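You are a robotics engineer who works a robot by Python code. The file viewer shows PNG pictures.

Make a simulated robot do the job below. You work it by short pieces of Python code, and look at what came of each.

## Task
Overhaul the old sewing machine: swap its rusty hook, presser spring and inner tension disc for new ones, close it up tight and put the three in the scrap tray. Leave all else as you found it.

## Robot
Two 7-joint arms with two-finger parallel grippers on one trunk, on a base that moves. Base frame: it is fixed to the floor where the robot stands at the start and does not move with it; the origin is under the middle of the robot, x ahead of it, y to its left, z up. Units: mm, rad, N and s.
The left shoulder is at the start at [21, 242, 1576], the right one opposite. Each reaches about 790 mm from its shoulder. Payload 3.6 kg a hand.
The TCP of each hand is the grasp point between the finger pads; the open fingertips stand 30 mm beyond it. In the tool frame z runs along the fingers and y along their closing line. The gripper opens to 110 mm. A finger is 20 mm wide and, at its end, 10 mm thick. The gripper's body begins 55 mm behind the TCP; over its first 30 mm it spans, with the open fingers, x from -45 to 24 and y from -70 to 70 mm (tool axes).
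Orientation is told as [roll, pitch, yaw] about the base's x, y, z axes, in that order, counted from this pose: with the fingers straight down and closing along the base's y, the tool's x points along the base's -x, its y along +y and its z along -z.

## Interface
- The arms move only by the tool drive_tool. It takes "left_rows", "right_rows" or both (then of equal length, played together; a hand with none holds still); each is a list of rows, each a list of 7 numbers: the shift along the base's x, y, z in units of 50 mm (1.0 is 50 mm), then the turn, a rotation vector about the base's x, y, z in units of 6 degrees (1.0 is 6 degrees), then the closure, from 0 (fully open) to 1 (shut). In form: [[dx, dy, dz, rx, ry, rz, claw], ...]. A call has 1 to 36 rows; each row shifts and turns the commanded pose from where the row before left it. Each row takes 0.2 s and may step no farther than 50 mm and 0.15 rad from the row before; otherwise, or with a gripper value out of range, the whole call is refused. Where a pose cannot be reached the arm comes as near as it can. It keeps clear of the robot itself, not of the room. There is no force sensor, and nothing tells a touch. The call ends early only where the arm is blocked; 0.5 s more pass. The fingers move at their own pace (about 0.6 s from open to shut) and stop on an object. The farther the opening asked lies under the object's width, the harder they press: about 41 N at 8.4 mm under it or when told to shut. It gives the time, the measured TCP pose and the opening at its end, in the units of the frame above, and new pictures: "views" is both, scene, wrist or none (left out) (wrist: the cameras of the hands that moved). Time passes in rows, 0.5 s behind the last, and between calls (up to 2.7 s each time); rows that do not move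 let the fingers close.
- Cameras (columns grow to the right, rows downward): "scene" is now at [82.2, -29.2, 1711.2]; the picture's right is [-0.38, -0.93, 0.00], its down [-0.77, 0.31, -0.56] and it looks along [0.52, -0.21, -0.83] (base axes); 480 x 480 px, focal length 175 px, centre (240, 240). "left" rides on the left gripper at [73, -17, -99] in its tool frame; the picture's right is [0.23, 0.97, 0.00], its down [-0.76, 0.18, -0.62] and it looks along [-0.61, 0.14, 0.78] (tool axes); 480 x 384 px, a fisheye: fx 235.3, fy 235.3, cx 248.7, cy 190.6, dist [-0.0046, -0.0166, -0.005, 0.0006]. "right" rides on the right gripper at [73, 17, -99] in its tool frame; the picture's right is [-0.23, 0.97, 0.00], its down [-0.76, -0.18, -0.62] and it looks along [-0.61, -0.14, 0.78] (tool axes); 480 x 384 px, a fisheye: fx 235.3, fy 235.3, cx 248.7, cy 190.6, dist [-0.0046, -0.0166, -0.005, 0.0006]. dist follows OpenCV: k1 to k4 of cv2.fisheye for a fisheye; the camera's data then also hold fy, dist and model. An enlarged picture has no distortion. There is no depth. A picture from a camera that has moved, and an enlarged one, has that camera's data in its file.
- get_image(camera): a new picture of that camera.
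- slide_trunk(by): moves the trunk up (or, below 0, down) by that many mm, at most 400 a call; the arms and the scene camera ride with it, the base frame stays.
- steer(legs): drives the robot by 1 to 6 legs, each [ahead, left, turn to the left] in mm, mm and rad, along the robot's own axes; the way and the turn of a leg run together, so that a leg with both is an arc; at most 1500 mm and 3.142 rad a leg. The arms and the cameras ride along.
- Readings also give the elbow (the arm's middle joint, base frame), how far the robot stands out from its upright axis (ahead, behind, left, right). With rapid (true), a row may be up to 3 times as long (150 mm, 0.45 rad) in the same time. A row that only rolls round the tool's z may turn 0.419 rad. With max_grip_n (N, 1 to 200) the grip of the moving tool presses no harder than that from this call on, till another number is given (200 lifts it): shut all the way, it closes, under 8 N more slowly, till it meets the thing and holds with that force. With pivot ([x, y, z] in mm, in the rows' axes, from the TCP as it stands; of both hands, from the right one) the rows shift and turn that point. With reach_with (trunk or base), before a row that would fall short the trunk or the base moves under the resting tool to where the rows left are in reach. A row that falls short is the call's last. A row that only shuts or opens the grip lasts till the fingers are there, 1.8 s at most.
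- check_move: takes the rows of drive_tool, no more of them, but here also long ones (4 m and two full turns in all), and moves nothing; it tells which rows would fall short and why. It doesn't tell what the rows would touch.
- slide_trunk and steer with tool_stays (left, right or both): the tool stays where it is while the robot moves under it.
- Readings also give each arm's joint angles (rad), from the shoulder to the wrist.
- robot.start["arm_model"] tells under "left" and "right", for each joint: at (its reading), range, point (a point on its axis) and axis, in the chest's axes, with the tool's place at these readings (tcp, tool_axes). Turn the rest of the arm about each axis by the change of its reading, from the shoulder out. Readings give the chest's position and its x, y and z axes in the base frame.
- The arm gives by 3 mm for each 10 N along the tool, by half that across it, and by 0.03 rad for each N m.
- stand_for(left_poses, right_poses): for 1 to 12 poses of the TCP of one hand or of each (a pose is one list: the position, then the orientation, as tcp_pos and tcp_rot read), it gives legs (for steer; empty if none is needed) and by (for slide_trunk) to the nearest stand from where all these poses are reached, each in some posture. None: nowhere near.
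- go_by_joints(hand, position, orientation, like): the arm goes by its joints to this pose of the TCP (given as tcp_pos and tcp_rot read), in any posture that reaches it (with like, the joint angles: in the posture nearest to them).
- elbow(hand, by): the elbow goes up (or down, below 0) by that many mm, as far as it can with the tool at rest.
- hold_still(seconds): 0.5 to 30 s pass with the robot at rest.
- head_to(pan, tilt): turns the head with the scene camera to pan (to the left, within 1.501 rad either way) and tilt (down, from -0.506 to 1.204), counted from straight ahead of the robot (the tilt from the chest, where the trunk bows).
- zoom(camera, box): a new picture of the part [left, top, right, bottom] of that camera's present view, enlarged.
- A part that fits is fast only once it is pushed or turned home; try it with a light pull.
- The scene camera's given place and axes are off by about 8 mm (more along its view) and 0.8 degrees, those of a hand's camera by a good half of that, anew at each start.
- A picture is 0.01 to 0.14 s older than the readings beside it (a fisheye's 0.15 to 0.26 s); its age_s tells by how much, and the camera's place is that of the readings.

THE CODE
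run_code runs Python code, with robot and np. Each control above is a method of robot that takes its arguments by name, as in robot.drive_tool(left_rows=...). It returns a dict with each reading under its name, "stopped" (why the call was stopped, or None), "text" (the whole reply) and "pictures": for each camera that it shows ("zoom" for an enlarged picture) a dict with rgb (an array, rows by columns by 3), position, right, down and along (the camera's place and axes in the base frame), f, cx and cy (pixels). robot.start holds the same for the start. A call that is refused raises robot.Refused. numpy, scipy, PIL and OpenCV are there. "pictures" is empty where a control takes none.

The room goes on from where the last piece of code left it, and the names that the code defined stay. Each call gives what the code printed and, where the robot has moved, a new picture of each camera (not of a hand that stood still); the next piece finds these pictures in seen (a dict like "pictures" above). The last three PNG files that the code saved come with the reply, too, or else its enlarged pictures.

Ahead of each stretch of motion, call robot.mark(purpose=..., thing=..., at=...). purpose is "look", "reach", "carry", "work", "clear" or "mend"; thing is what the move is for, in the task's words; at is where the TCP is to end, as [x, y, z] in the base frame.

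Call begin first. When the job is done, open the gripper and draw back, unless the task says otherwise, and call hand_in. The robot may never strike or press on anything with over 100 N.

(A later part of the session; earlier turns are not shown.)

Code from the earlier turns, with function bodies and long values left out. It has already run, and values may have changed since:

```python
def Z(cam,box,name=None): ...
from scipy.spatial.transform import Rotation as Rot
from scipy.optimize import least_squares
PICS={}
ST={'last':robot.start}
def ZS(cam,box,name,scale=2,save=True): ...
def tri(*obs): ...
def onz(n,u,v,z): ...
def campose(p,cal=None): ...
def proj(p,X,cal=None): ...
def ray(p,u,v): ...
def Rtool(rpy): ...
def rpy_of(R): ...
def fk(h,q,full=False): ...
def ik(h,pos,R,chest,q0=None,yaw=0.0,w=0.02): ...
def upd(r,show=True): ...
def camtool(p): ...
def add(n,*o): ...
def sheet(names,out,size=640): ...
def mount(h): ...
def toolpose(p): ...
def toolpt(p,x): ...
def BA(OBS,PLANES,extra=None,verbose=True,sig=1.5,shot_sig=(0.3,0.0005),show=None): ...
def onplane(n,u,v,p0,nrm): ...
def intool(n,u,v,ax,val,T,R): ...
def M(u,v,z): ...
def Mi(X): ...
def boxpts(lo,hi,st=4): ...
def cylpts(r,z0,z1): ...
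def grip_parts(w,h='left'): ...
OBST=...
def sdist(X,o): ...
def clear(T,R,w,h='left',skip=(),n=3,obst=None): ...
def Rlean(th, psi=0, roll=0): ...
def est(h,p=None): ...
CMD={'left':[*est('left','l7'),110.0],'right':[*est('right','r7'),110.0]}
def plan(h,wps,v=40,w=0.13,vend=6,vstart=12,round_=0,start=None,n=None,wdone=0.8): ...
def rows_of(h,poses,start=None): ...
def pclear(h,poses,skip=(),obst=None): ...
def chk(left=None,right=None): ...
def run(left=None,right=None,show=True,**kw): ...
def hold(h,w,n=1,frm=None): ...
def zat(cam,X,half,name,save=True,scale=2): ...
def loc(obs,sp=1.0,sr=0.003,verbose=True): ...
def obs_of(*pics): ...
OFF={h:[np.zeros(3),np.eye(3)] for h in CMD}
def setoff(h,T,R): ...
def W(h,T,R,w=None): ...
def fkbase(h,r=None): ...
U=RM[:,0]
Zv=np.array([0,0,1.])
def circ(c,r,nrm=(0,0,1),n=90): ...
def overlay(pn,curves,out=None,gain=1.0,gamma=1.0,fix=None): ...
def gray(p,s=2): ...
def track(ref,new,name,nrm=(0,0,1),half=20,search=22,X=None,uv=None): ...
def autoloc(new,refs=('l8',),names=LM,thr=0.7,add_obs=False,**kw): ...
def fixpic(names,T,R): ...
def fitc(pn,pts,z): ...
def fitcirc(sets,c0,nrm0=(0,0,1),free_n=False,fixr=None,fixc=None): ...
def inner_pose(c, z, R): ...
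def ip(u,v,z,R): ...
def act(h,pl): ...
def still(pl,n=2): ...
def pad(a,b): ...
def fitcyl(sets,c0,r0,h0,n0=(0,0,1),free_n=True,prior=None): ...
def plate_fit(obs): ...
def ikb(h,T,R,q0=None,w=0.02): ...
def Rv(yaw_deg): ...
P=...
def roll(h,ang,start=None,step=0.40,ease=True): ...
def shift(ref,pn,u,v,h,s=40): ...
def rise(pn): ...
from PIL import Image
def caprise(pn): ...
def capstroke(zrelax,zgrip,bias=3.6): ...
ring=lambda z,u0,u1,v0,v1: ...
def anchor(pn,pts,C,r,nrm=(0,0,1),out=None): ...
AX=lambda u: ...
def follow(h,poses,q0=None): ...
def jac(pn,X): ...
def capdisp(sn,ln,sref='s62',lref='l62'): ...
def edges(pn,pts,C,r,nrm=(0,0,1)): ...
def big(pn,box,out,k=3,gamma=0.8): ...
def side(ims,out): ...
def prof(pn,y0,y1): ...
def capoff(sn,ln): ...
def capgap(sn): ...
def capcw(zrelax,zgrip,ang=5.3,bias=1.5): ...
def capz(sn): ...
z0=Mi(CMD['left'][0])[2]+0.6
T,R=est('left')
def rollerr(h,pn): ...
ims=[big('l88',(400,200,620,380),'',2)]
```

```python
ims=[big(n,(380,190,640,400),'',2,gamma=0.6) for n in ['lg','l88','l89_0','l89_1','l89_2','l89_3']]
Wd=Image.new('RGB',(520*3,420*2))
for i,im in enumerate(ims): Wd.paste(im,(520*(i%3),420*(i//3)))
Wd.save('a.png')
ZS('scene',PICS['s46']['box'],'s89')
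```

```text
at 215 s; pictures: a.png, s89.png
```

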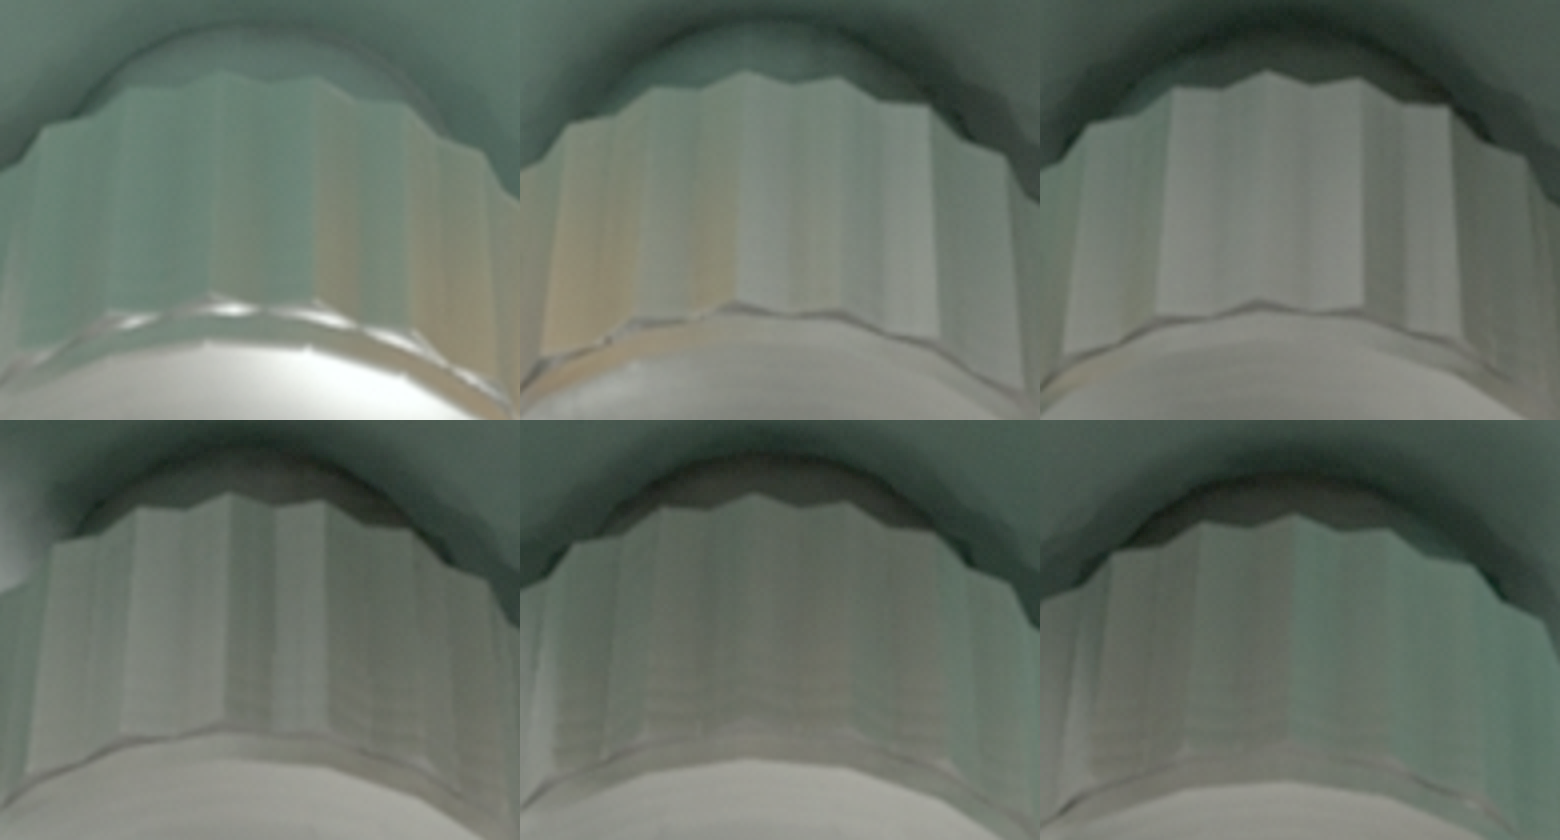

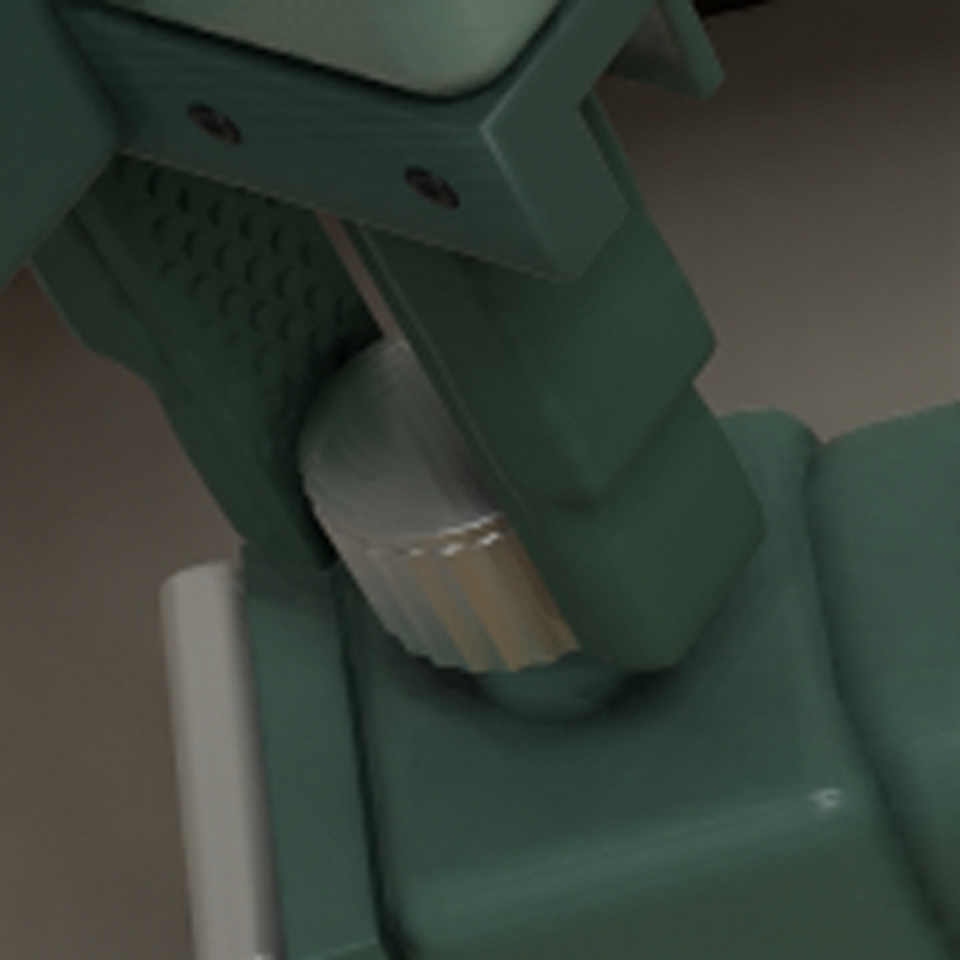

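```python
r=run(left=still(roll('left',0.40),1))
ZS('left',PICS['l44']['box'],'l90',save=False); ZS('scene',PICS['s46']['box'],'s90',save=False); print(rollerr('left','l90'))
side([big(n,(380,190,640,400),'',2,gamma=0.6) for n in ['l89_3','l90','l45']],'a')
side([big(n,(280,480,620,740),'',2,gamma=0.6) for n in ['s89','s90']],'b')
side([big(n,(280,480,620,740),'',2,gamma=0.6) for n in ['s45','s90']],'c')
print([shift('s45',n,800,430,40)[0] for n in ('s89','s90')])
```

```text
left t 215.4 err [ 1.1  -0.66  1.4 ] rot [0.13 0.38 0.79] w 27.0 q [ 1.12  0.18 -1.03  1.31  1.8  -2.29 -2.52] elb [ 612.   160.1 1189.7]
-0.85
[array([1.51, 6.69]), array([ 2.14, -1.61])]
at 215 s; pictures: scene, left, a.png, b.png, c.png
```

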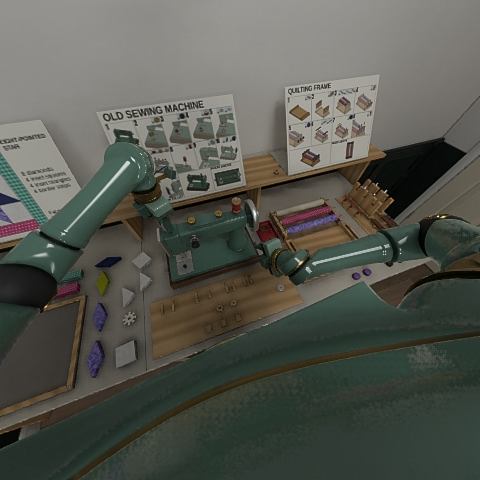

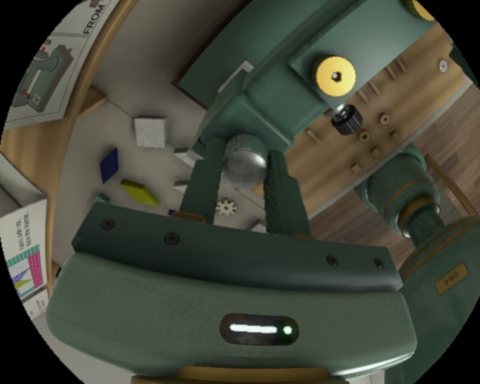

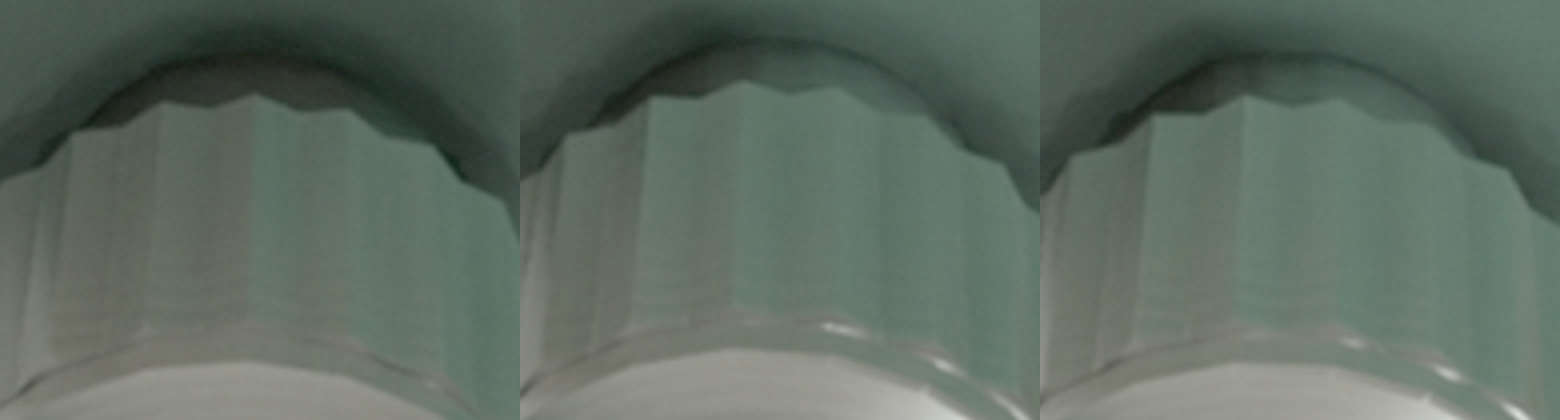

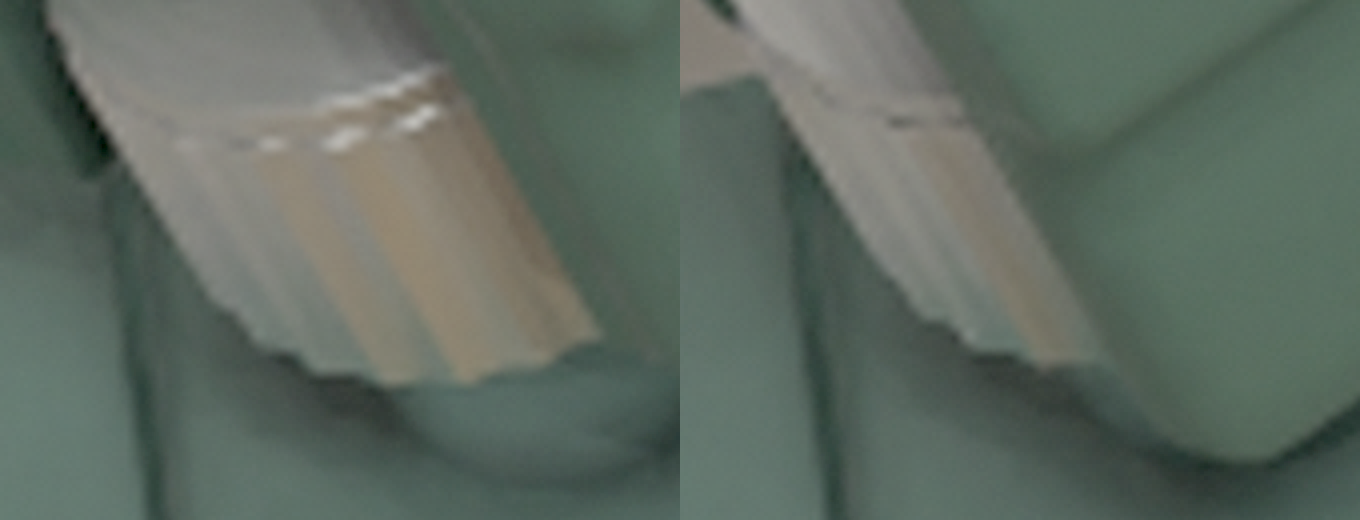

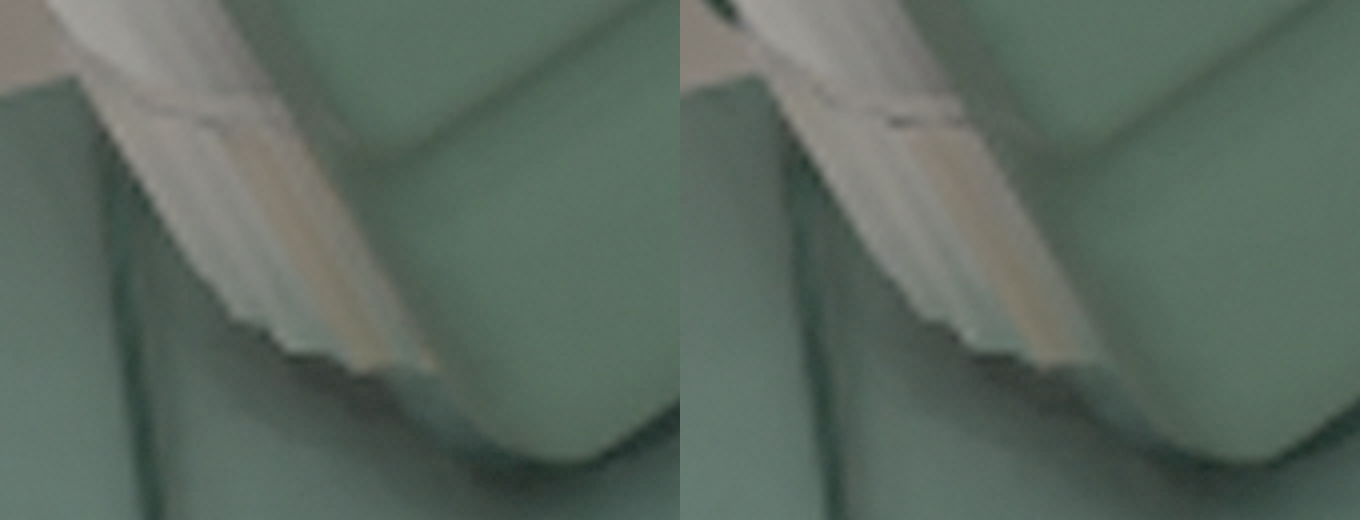

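```python
print(ST['last']['left joints allow a turn about the tool\'s z of'] if 'left joints allow a turn about the tool\'s z of' in ST['last'] else [k for k in ST['last'] if 'allow' in k])
r=run(left=still(roll('left',0.36),1))
ZS('left',PICS['l44']['box'],'l91',save=False); ZS('scene',PICS['s46']['box'],'s91',save=False); print(rollerr('left','l91'))
side([big(n,(380,190,640,400),'',2,gamma=0.6) for n in ['l90','l91']],'a')
side([big(n,(300,520,560,720),'',2,gamma=0.6) for n in ['s45','s90','s91']],'b')
print([shift('s45',n,800,430,40)[0] for n in ('s90','s91')])
```

```text
[0.524, -5.76]
left t 216.2 err [ 1.3  -0.76  1.29] rot [-0.32  0.17  0.51] w 27.9 q [ 1.1   0.17 -1.    1.32  1.78 -2.32 -2.88] elb [ 602.7  159.3 1181.2]
-0.54
[array([ 2.14, -1.61]), array([0.24, 0.  ])]
at 216 s; pictures: scene, left, a.png, b.png
```

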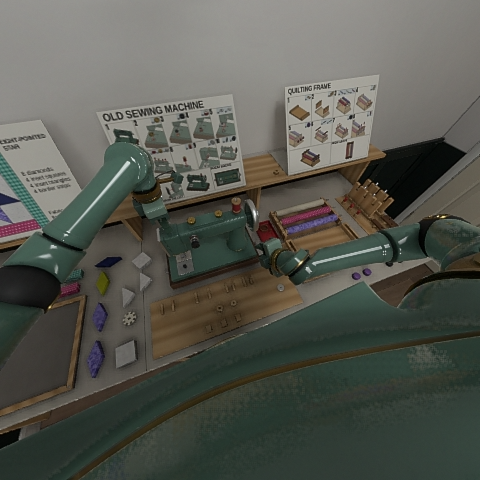

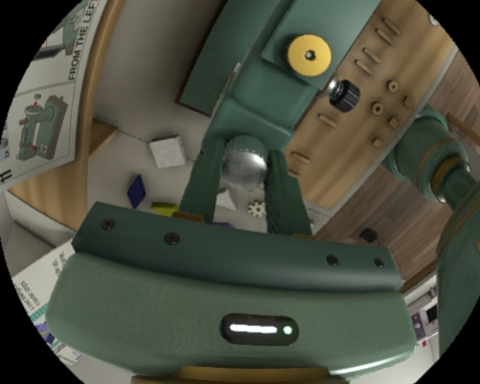

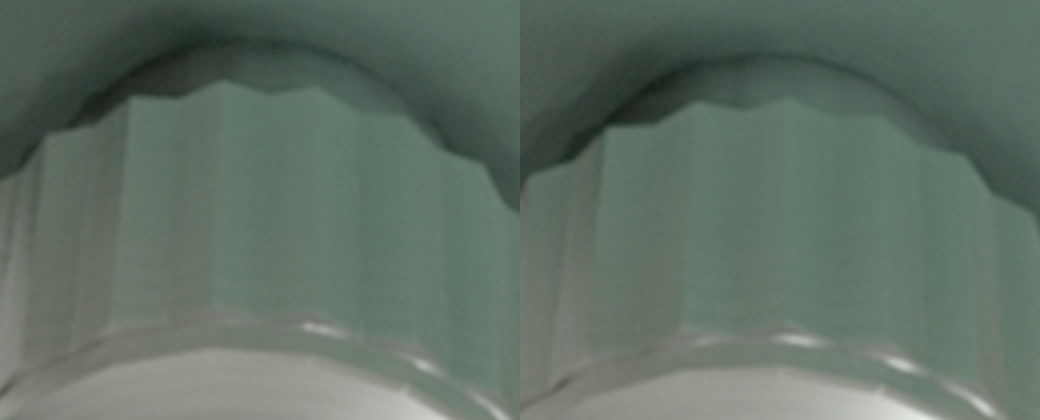

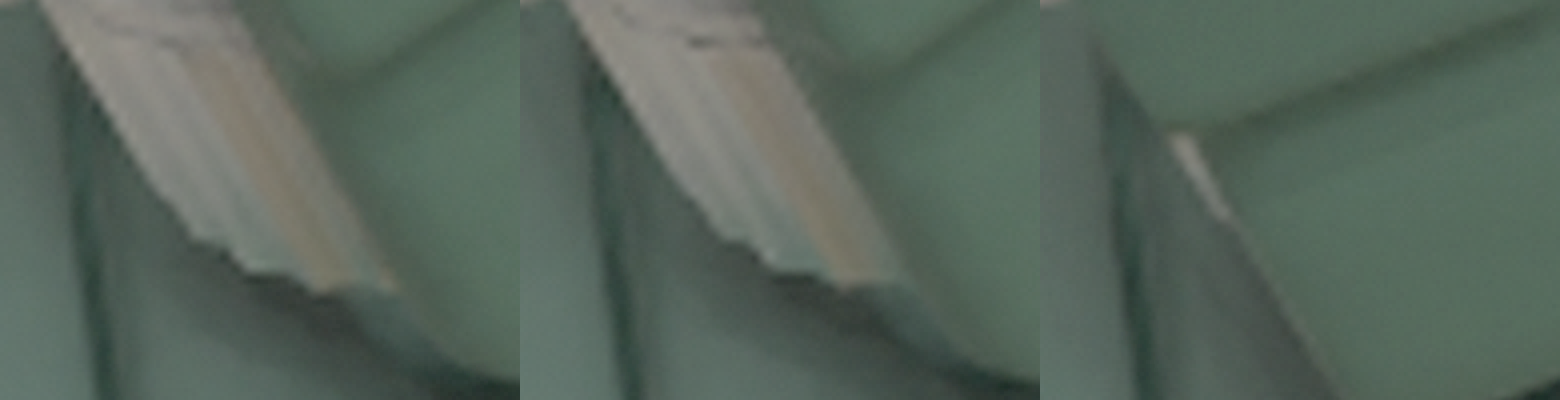

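```python
T,R,w=CMD['left']
rl=np.degrees(Rot.from_matrix(Rlean(0,0,0).T@R).as_rotvec()); print(rl)
OBST['cap']=('cz',42.4,-2.8,186,221,14.5)
OFF['left']=[np.array([1.0,-0.4,0.8]),np.eye(3)]
for r_end in (300,312):
    rel=[(T,R,42)]
    plL=plan('left',[(T+32*Zv,R,42),W('left',M(-45,-25,262),Rlean(30,0,278),42),W('left',M(-95,-62,180),Rlean(75,0,r_end-8),42),W('left',AX(-74),Rlean(90,0,r_end),42)],v=42,round_=10,start=rel[-1],vend=4)
    f=follow('left',plL); print(r_end,len(plL),f[-1]); print([round(x[0][6],2) for x in f]); print(pclear('left',act('left',plL)[2:]))
    print(chk(left=rel+plL))
print([Mi(T).round().tolist() for T,R,w in plL])
```

```text
[  0.26  -0.32 -96.94]
300 18 (array([ 0.87,  0.15, -2.06,  1.64,  0.05, -2.26, -2.45]), np.float64(0.0), np.float64(0.0), array([ 547.42,  148.88, 1102.11]))
[np.float64(-2.86), np.float64(-2.8), np.float64(-2.77), np.float64(-2.74), np.float64(-2.72), np.float64(-2.7), np.float64(-2.71), np.float64(-2.72), np.float64(-2.71), np.float64(-2.68), np.float64(-2.63), np.float64(-2.58), np.float64(-2.53), np.float64(-2.5), np.float64(-2.48), np.float64(-2.46), np.float64(-2.45), np.float64(-2.45)]
(15.7, 'tips', 'cap', 0)
every row is in reach
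312 18 (array([ 0.92,  0.12, -2.11,  1.64,  0.14, -2.31, -2.58]), np.float64(0.0), np.float64(0.0), array([ 555.94,  142.33, 1110.29]))
[np.float64(-2.85), np.float64(-2.8), np.float64(-2.76), np.float64(-2.73), np.float64(-2.71), np.float64(-2.7), np.float64(-2.72), np.float64(-2.74), np.float64(-2.74), np.float64(-2.73), np.float64(-2.71), np.float64(-2.68), np.float64(-2.65), np.float64(-2.63), np.float64(-2.61), np.float64(-2.59), np.float64(-2.58), np.float64(-2.58)]
(15.9, 'tips', 'cap', 0)
every row is in reach
[[41.0, -2.0, 244.0], [38.0, -3.0, 262.0], [20.0, -7.0, 263.0], [0.0, -13.0, 263.0], [-19.0, -18.0, 262.0], [-38.0, -23.0, 261.0], [-50.0, -28.0, 254.0], [-58.0, -33.0, 242.0], [-65.0, -38.0, 231.0], [-72.0, -44.0, 219.0], [-79.0, -49.0, 207.0], [-86.0, -54.0, 196.0], [-93.0, -60.0, 184.0], [-91.0, -64.0, 173.0], [-84.0, -66.0, 164.0], [-79.0, -68.0, 157.0], [-76.0, -69.0, 153.0], [-75.0, -70.0, 151.0]]
at 216 s; pictures: scene
```

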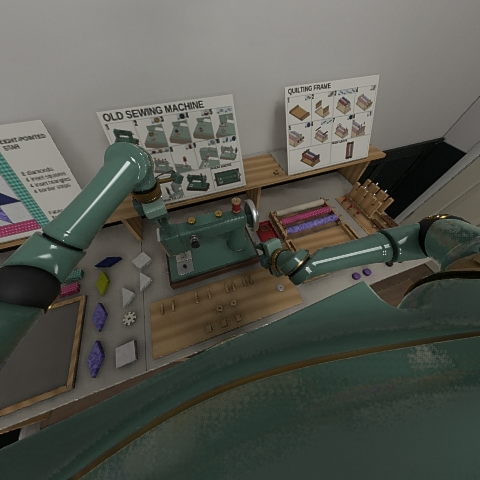

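```python
robot.mark(purpose='reach',thing='tension nut',at=AX(-42).tolist())
r=run(left=rel+still(plL))
zat('left',AX(-8),36,'l92'); zat('left',AX(-8),110,'l92w'); zat('scene',AX(-10),50,'s92')
```

```text
left t 220.9 err [-0.3   0.51  1.52] rot [-0.17  0.04  0.31] w 41.7 q [ 0.91  0.13 -2.1   1.64  0.13 -2.31 -2.59] elb [ 552.6  138.8 1109.1]
at 221 s; pictures: scene, left, l92.png, l92w.png, s92.png
```

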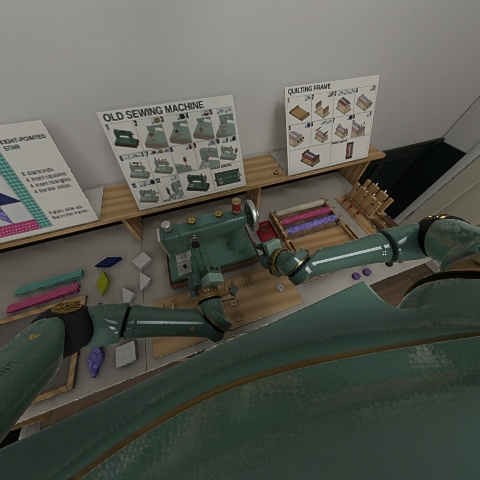

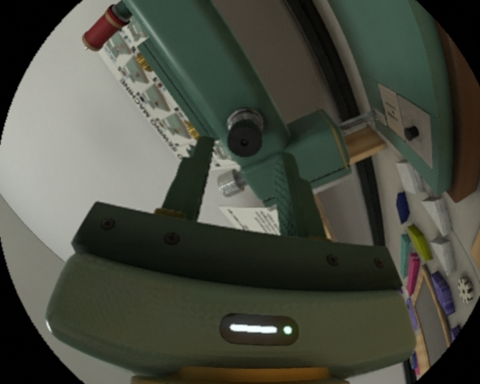

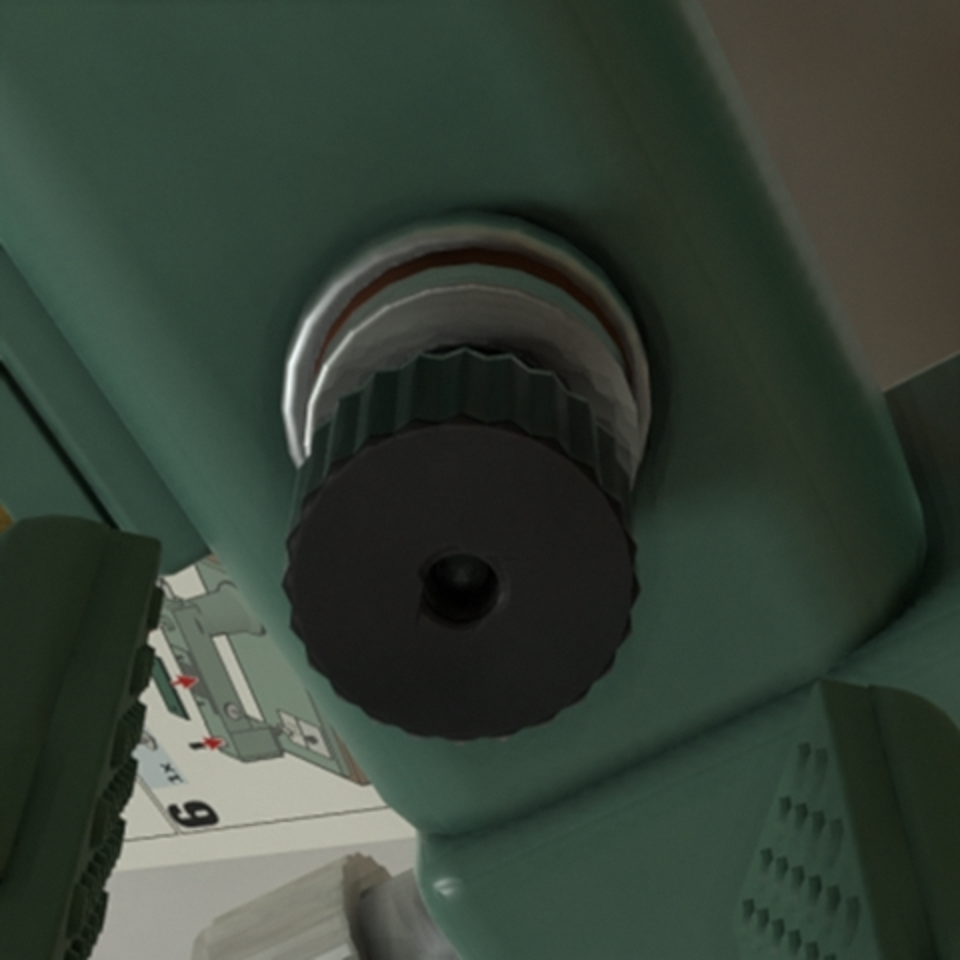

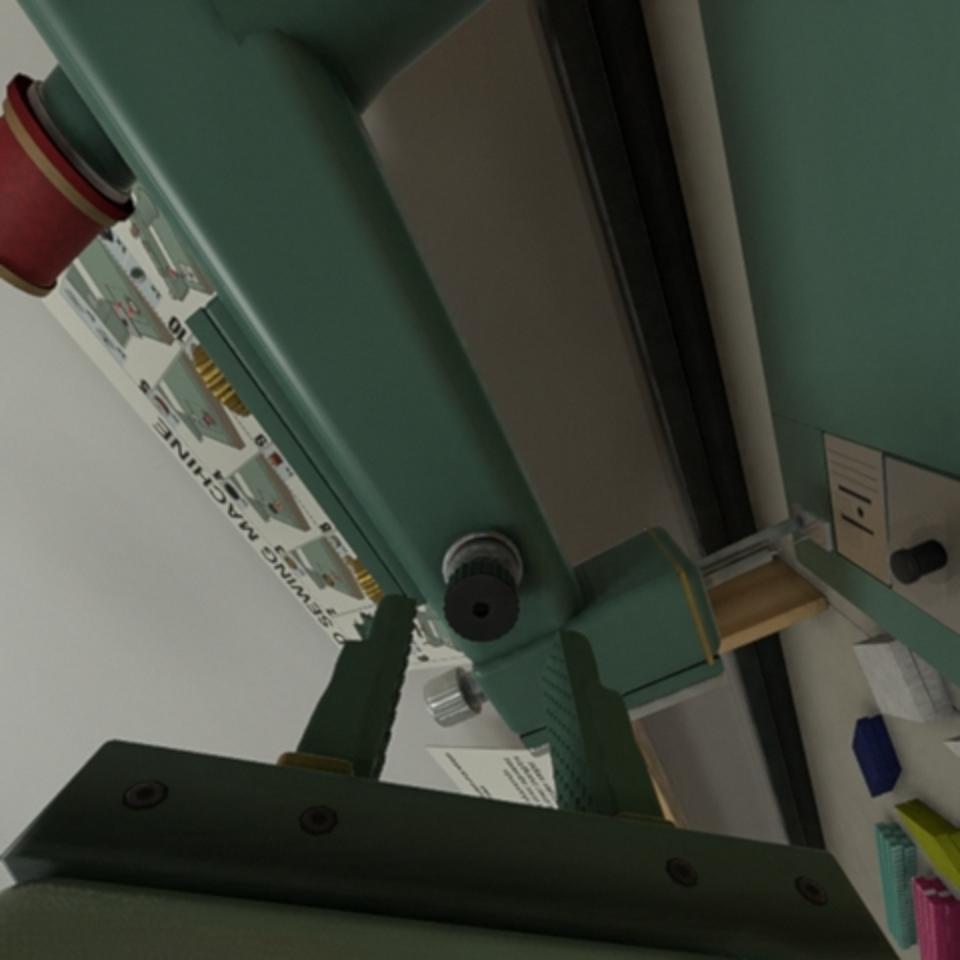

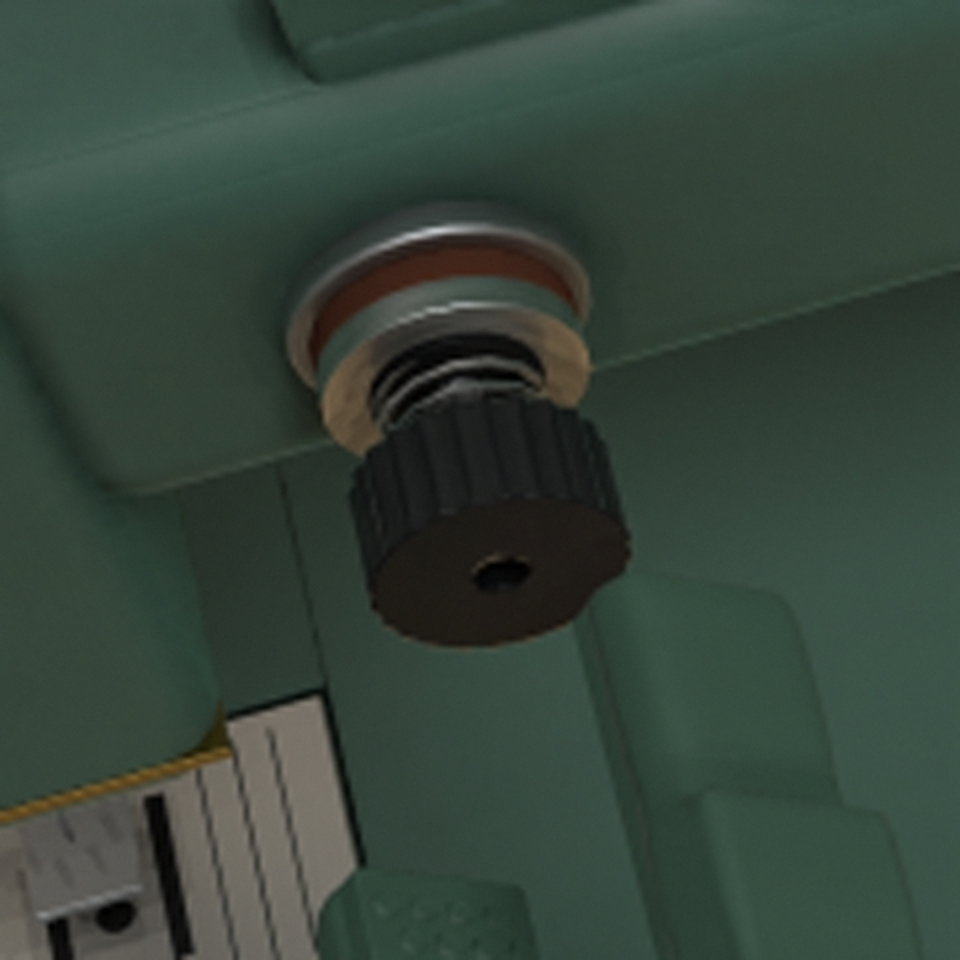

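```python
Tl,Rl=loc([('l92w','nhole',859,512),('l92w','nFR',824,432),('l92w','nFL',836,551),('l92','tnut',463,585)],sp=2,sr=0.0015)
fixpic(['l92','l92w'],Tl,Rl); print(Mi(Tl))
def cres(pn,pts,C,r,nrm):
    cv=proj(pn,circ(C,r,nrm,720)); out=[]
    for q in np.array(pts,float):
        i=np.argmin(np.linalg.norm(cv-q,axis=1)); t=cv[(i+1)%720]-cv[i-1]; t/=np.linalg.norm(t); d=q-cv[i]; out.append(d[0]*t[1]-d[1]*t[0])
    return out
SETS={'nutF':[('s92',[(370,590),(385,548),(430,517),(490,500),(560,502),(612,520),(631,550),(540,637),(470,647),(410,636),(380,615)]),('l92c',[(285,585),(305,500),(368,440),(465,414),(562,445),(622,512),(639,590),(612,678),(545,729),(465,741),(370,722),(308,667)])],
'nutB':[('l92c',[(465,348),(417,355),(376,375),(340,400),(513,354),(555,374),(592,404)]),('s92',[(352,490),(385,435),(440,402),(500,394),(560,404)])],
'd2F':[('s92',[(321,400),(335,365),(375,330),(425,308),(470,301),(530,308),(572,330),(590,365)]),('l92c',[(306,430),(320,375),(360,322),(415,292),(475,283),(540,297),(595,335),(630,385),(643,435)])],
'd2B':[('s92',[(320,370),(345,325),(400,290),(470,274),(530,281),(570,305)]),('l92c',[(325,355),(365,302),(420,270),(478,263),(540,277),(590,312)])],
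'd1B':[('s92',[(313,340),(340,297),(400,258),(465,244),(525,251),(565,275)]),('l92c',[(330,325),(375,275),(425,252),(478,247),(540,261),(595,300)])],
'flF':[('s92',[(288,345),(320,290),(380,248),(455,229),(520,236),(570,262)]),('l92c',[(284,405),(300,335),(350,272),(415,233),(480,224),(550,244),(610,295),(650,400)])]}
keys=list(SETS); ri={'nutF':0,'nutB':0,'d2F':1,'d2B':1,'d1B':1,'flF':2}
def res(x):
    out=[]
    for i,k in enumerate(keys):
        dz=x[11] if ri[k]==1 else 0
        for pn,pts in SETS[k]: out+=cres(pn,pts,M(x[2+i],x[0],x[1]+dz),x[8+ri[k]],U)
    return np.array(out+[x[11]*2])
s=least_squares(res,[-70,152.2,-22,-9,7,10.5,14,14,14,14,16,-0.1],diff_step=1e-4,loss='soft_l1',f_scale=2)
print(s.x[:2],dict(zip(keys,s.x[2:8].round(2))),s.x[8:],np.sqrt(np.mean(s.fun**2)))
cs=[circ(M(s.x[2+i],s.x[0],s.x[1]+(s.x[11] if ri[k]==1 else 0)),s.x[8+ri[k]],U) for i,k in enumerate(keys)]
overlay('l92c',cs,gamma=0.7); overlay('s92',cs,gamma=0.7); overlay('l46tc',cs,gamma=0.7)
```

```text
loc left vs cmd [-0.2  -0.75  0.3 ] [-0.11 -0.    0.27] res [1.1 1.7 1.5 0.1] sd [0.63 0.27 0.22]
[-75.18 -70.41 151.7 ]
[-69.95 152.28] {'nutF': np.float64(-22.12), 'nutB': np.float64(-9.27), 'd2F': np.float64(3.02), 'd2B': np.float64(6.69), 'd1B': np.float64(10.79), 'flF': np.float64(10.7)} [13.36 13.93 15.81 -0.64] 2.4451257556757664
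at 221 s; pictures: l92c_o.png, s92_o.png, l46tc_o.png
```

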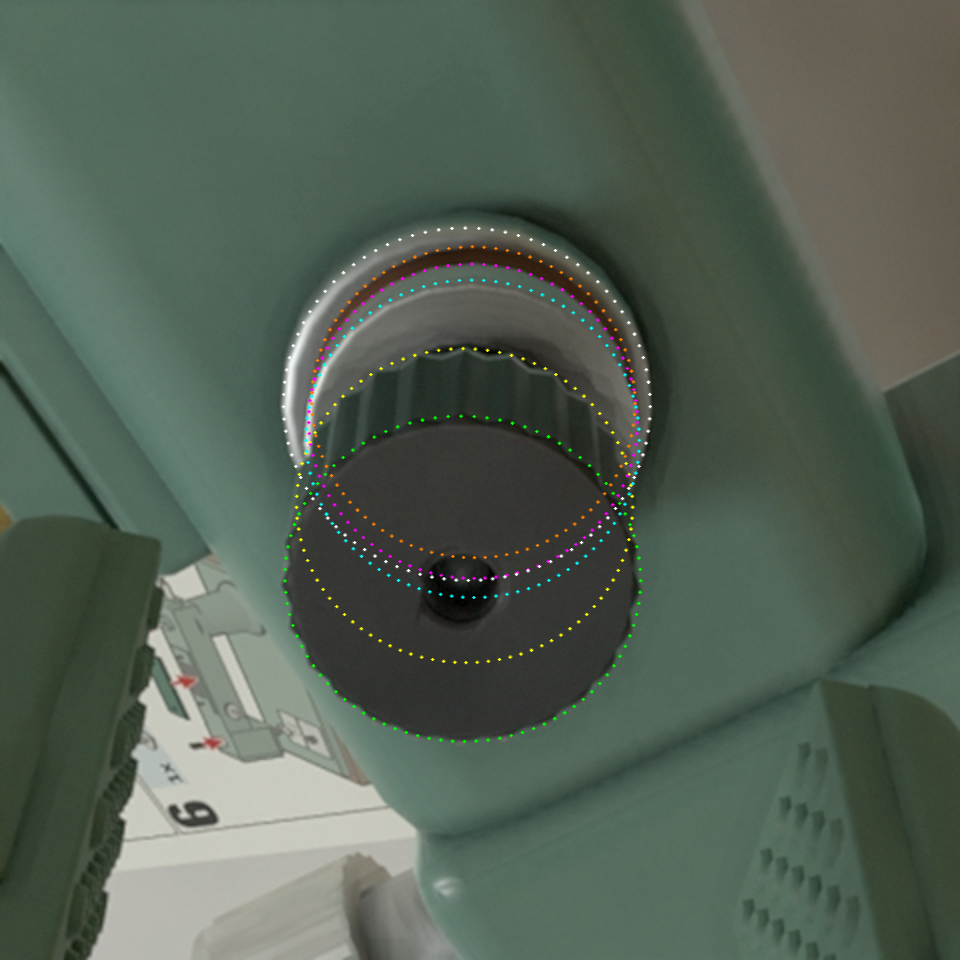

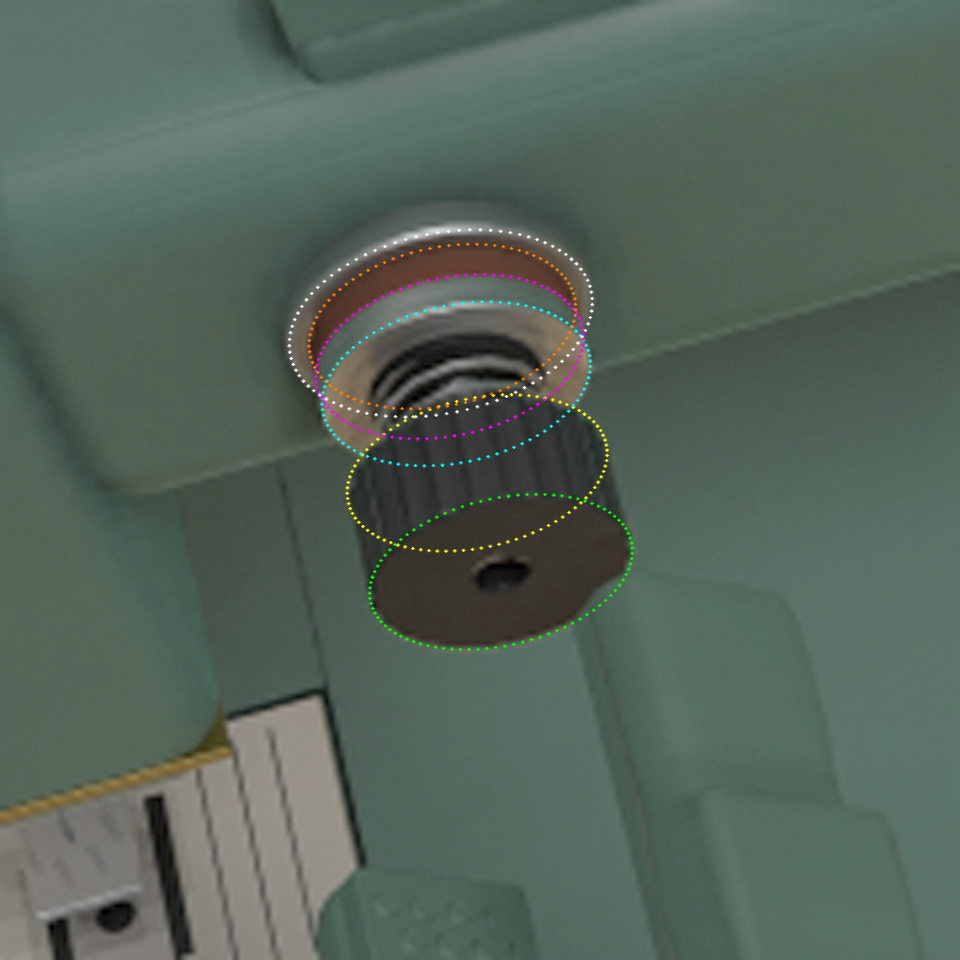

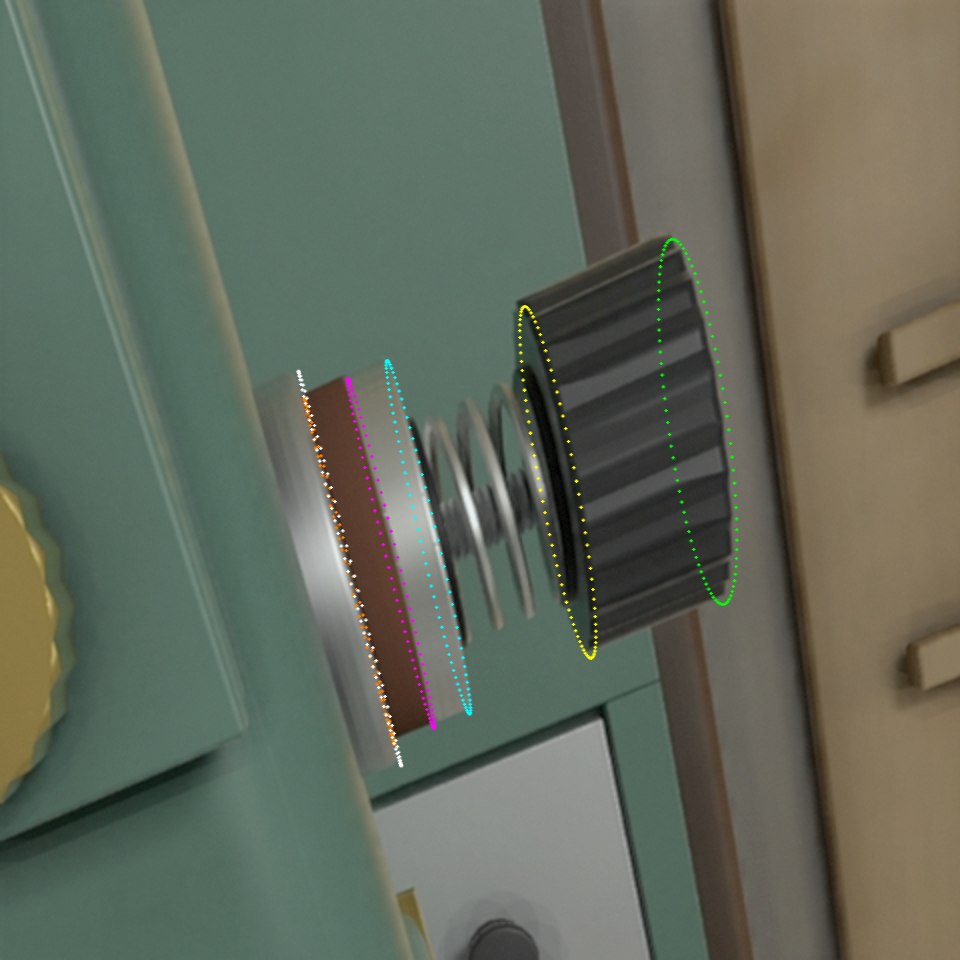

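```python
AX=lambda u,dv=0,dz=0:M(u,-69.95+dv,152.28+dz)
setoff('left',Tl,Rl)
Rn=Rlean(90,0,312)
pl=plan('left',[W('left',AX(-38.8),Rn,36)],v=12,vend=3)
r=run(left=still(pl,1))
zat('left',AX(-8),30,'l93'); zat('left',AX(-8),100,'l93w'); ZS('scene',PICS['s92']['box'],'s93')
Tl,Rl=est('left',PICS['l93']); fixpic(['l93'],Tl,Rl); print(Mi(Tl))
overlay('l93c',cs,gamma=0.7)
```

```text
left t 222.4 err [1.94 1.36 2.43] rot [-0.29 -0.09  0.12] w 35.8 q [ 0.99  0.11 -2.12  1.57  0.14 -2.19 -2.6 ] elb [ 570.4  136.1 1128.7]
[-36.97 -68.48 154.58]
at 222 s; pictures: scene, left, l93w.png, s93.png, l93c_o.png
```

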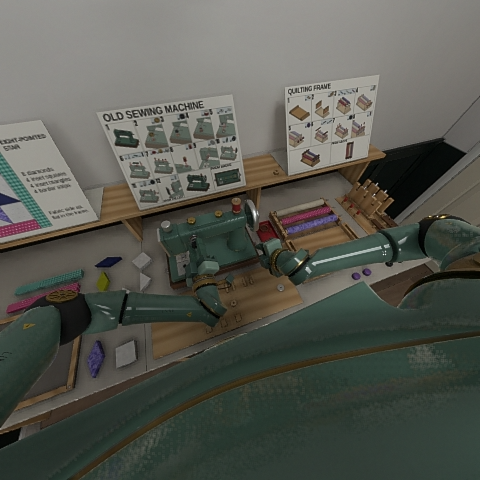

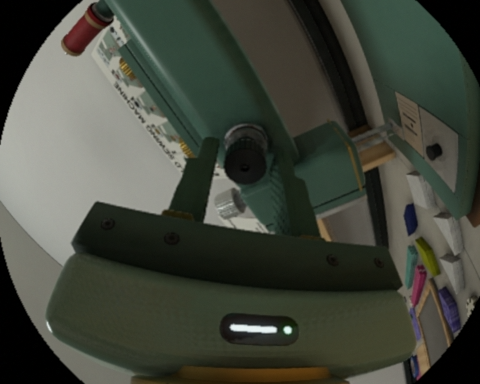

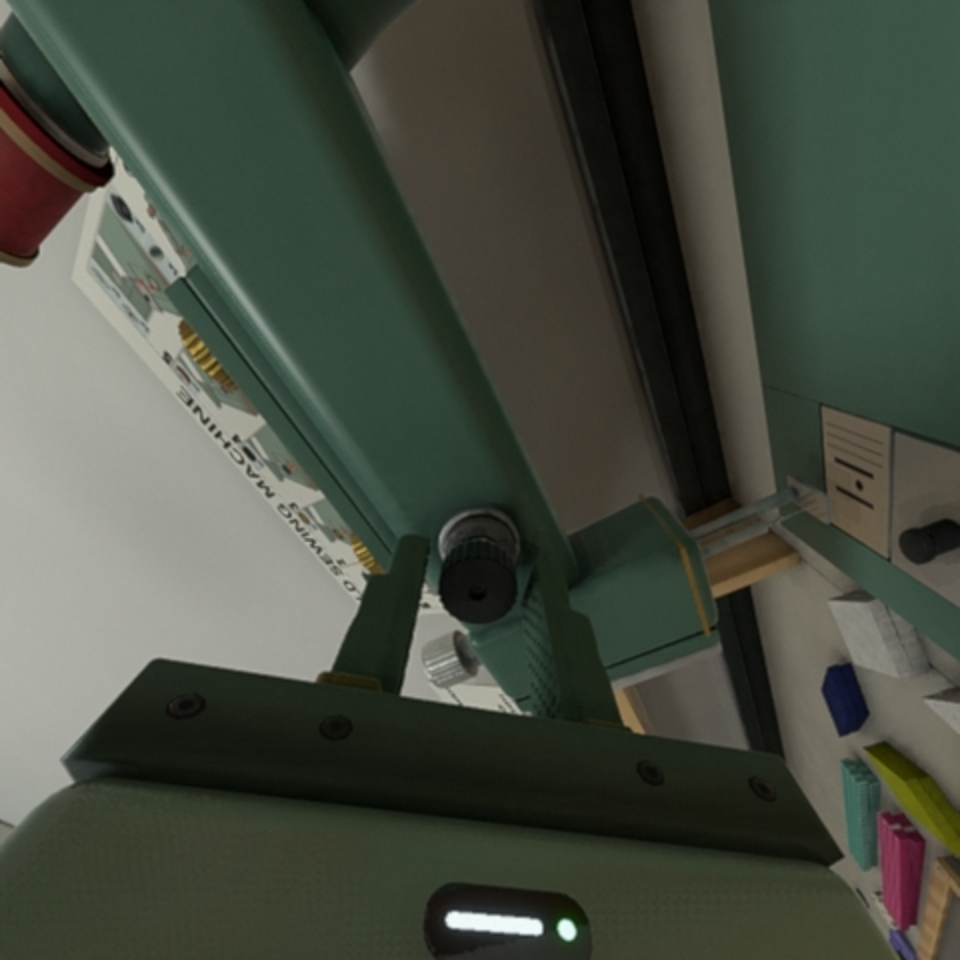

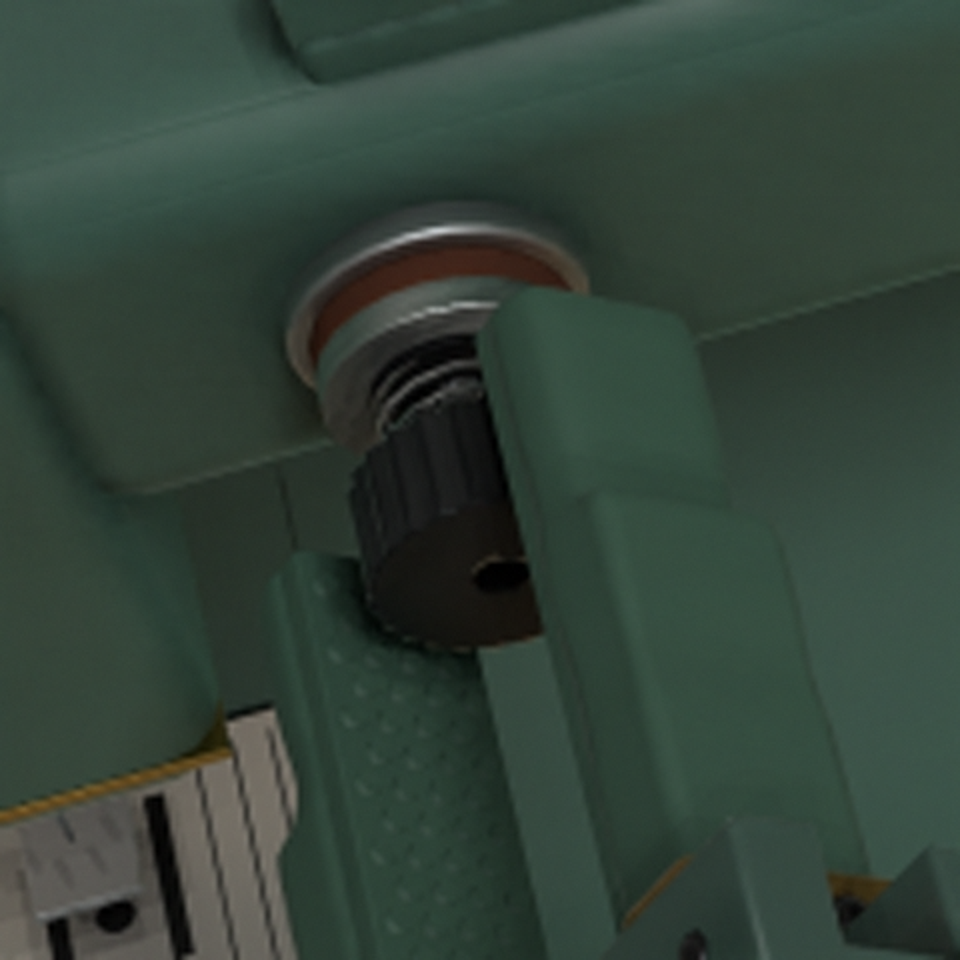

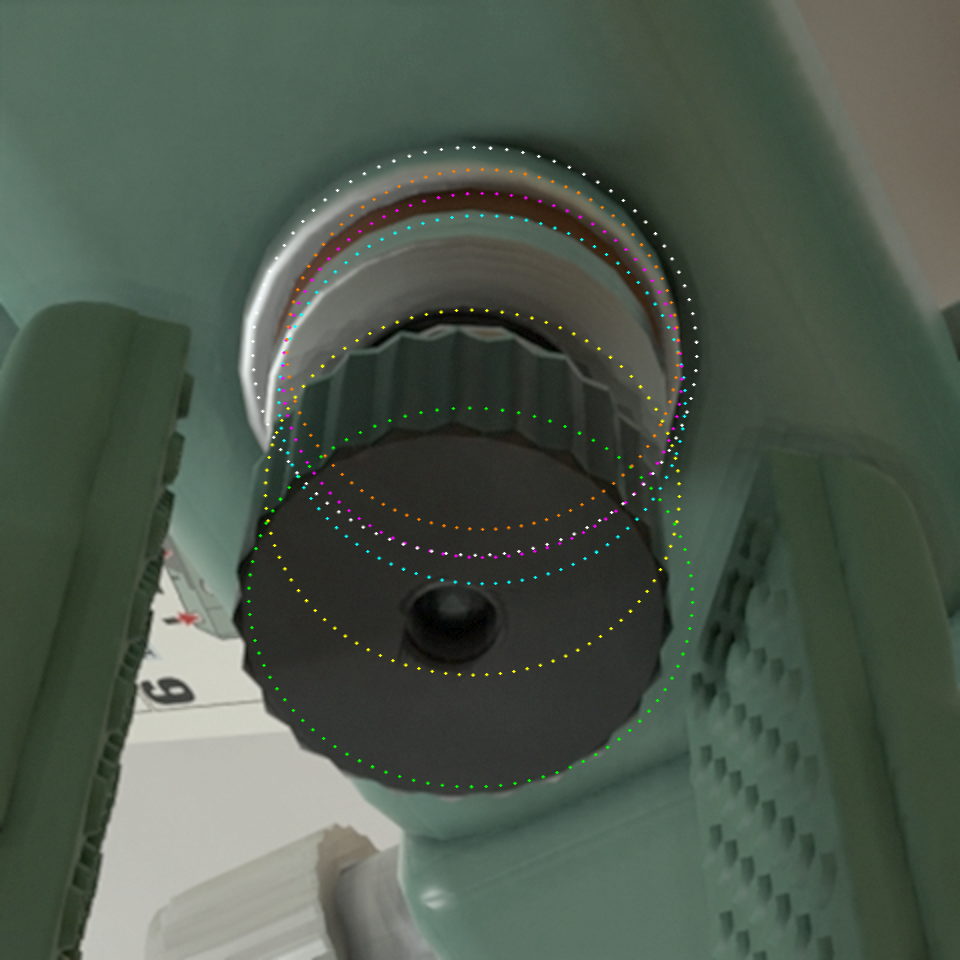

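```python
P['tnut']=AX(-22.1)
Tl,Rl=loc([('l93w','nhole',859,484),('l93w','nFR',820,405),('l93w','nFL',831,524),('l93','tnut',453,620)],sp=2,sr=0.0015)
print(Mi(Tl)-Mi(AX(-38.8)), Rl.T@(AX(-15)-Tl))
fixpic(['l93'],Tl,Rl)
Tg=np.array([[10,y,30] for y in (-18.7,18.7)]+[[-10,y,30] for y in (-18.7,18.7)],float)
overlay('s93',cs[:2]+[Tl+Tg@Rl.T],gamma=0.7)
```

```text
loc left vs cmd [1.21 0.18 1.08] [-0.27 -0.07  0.04] res [0.4 1.  3.8 0.3] sd [0.52 0.26 0.18]
[1.37 1.   0.79] [ 1.23  0.   22.44]
at 222 s; pictures: s93_o.png
```

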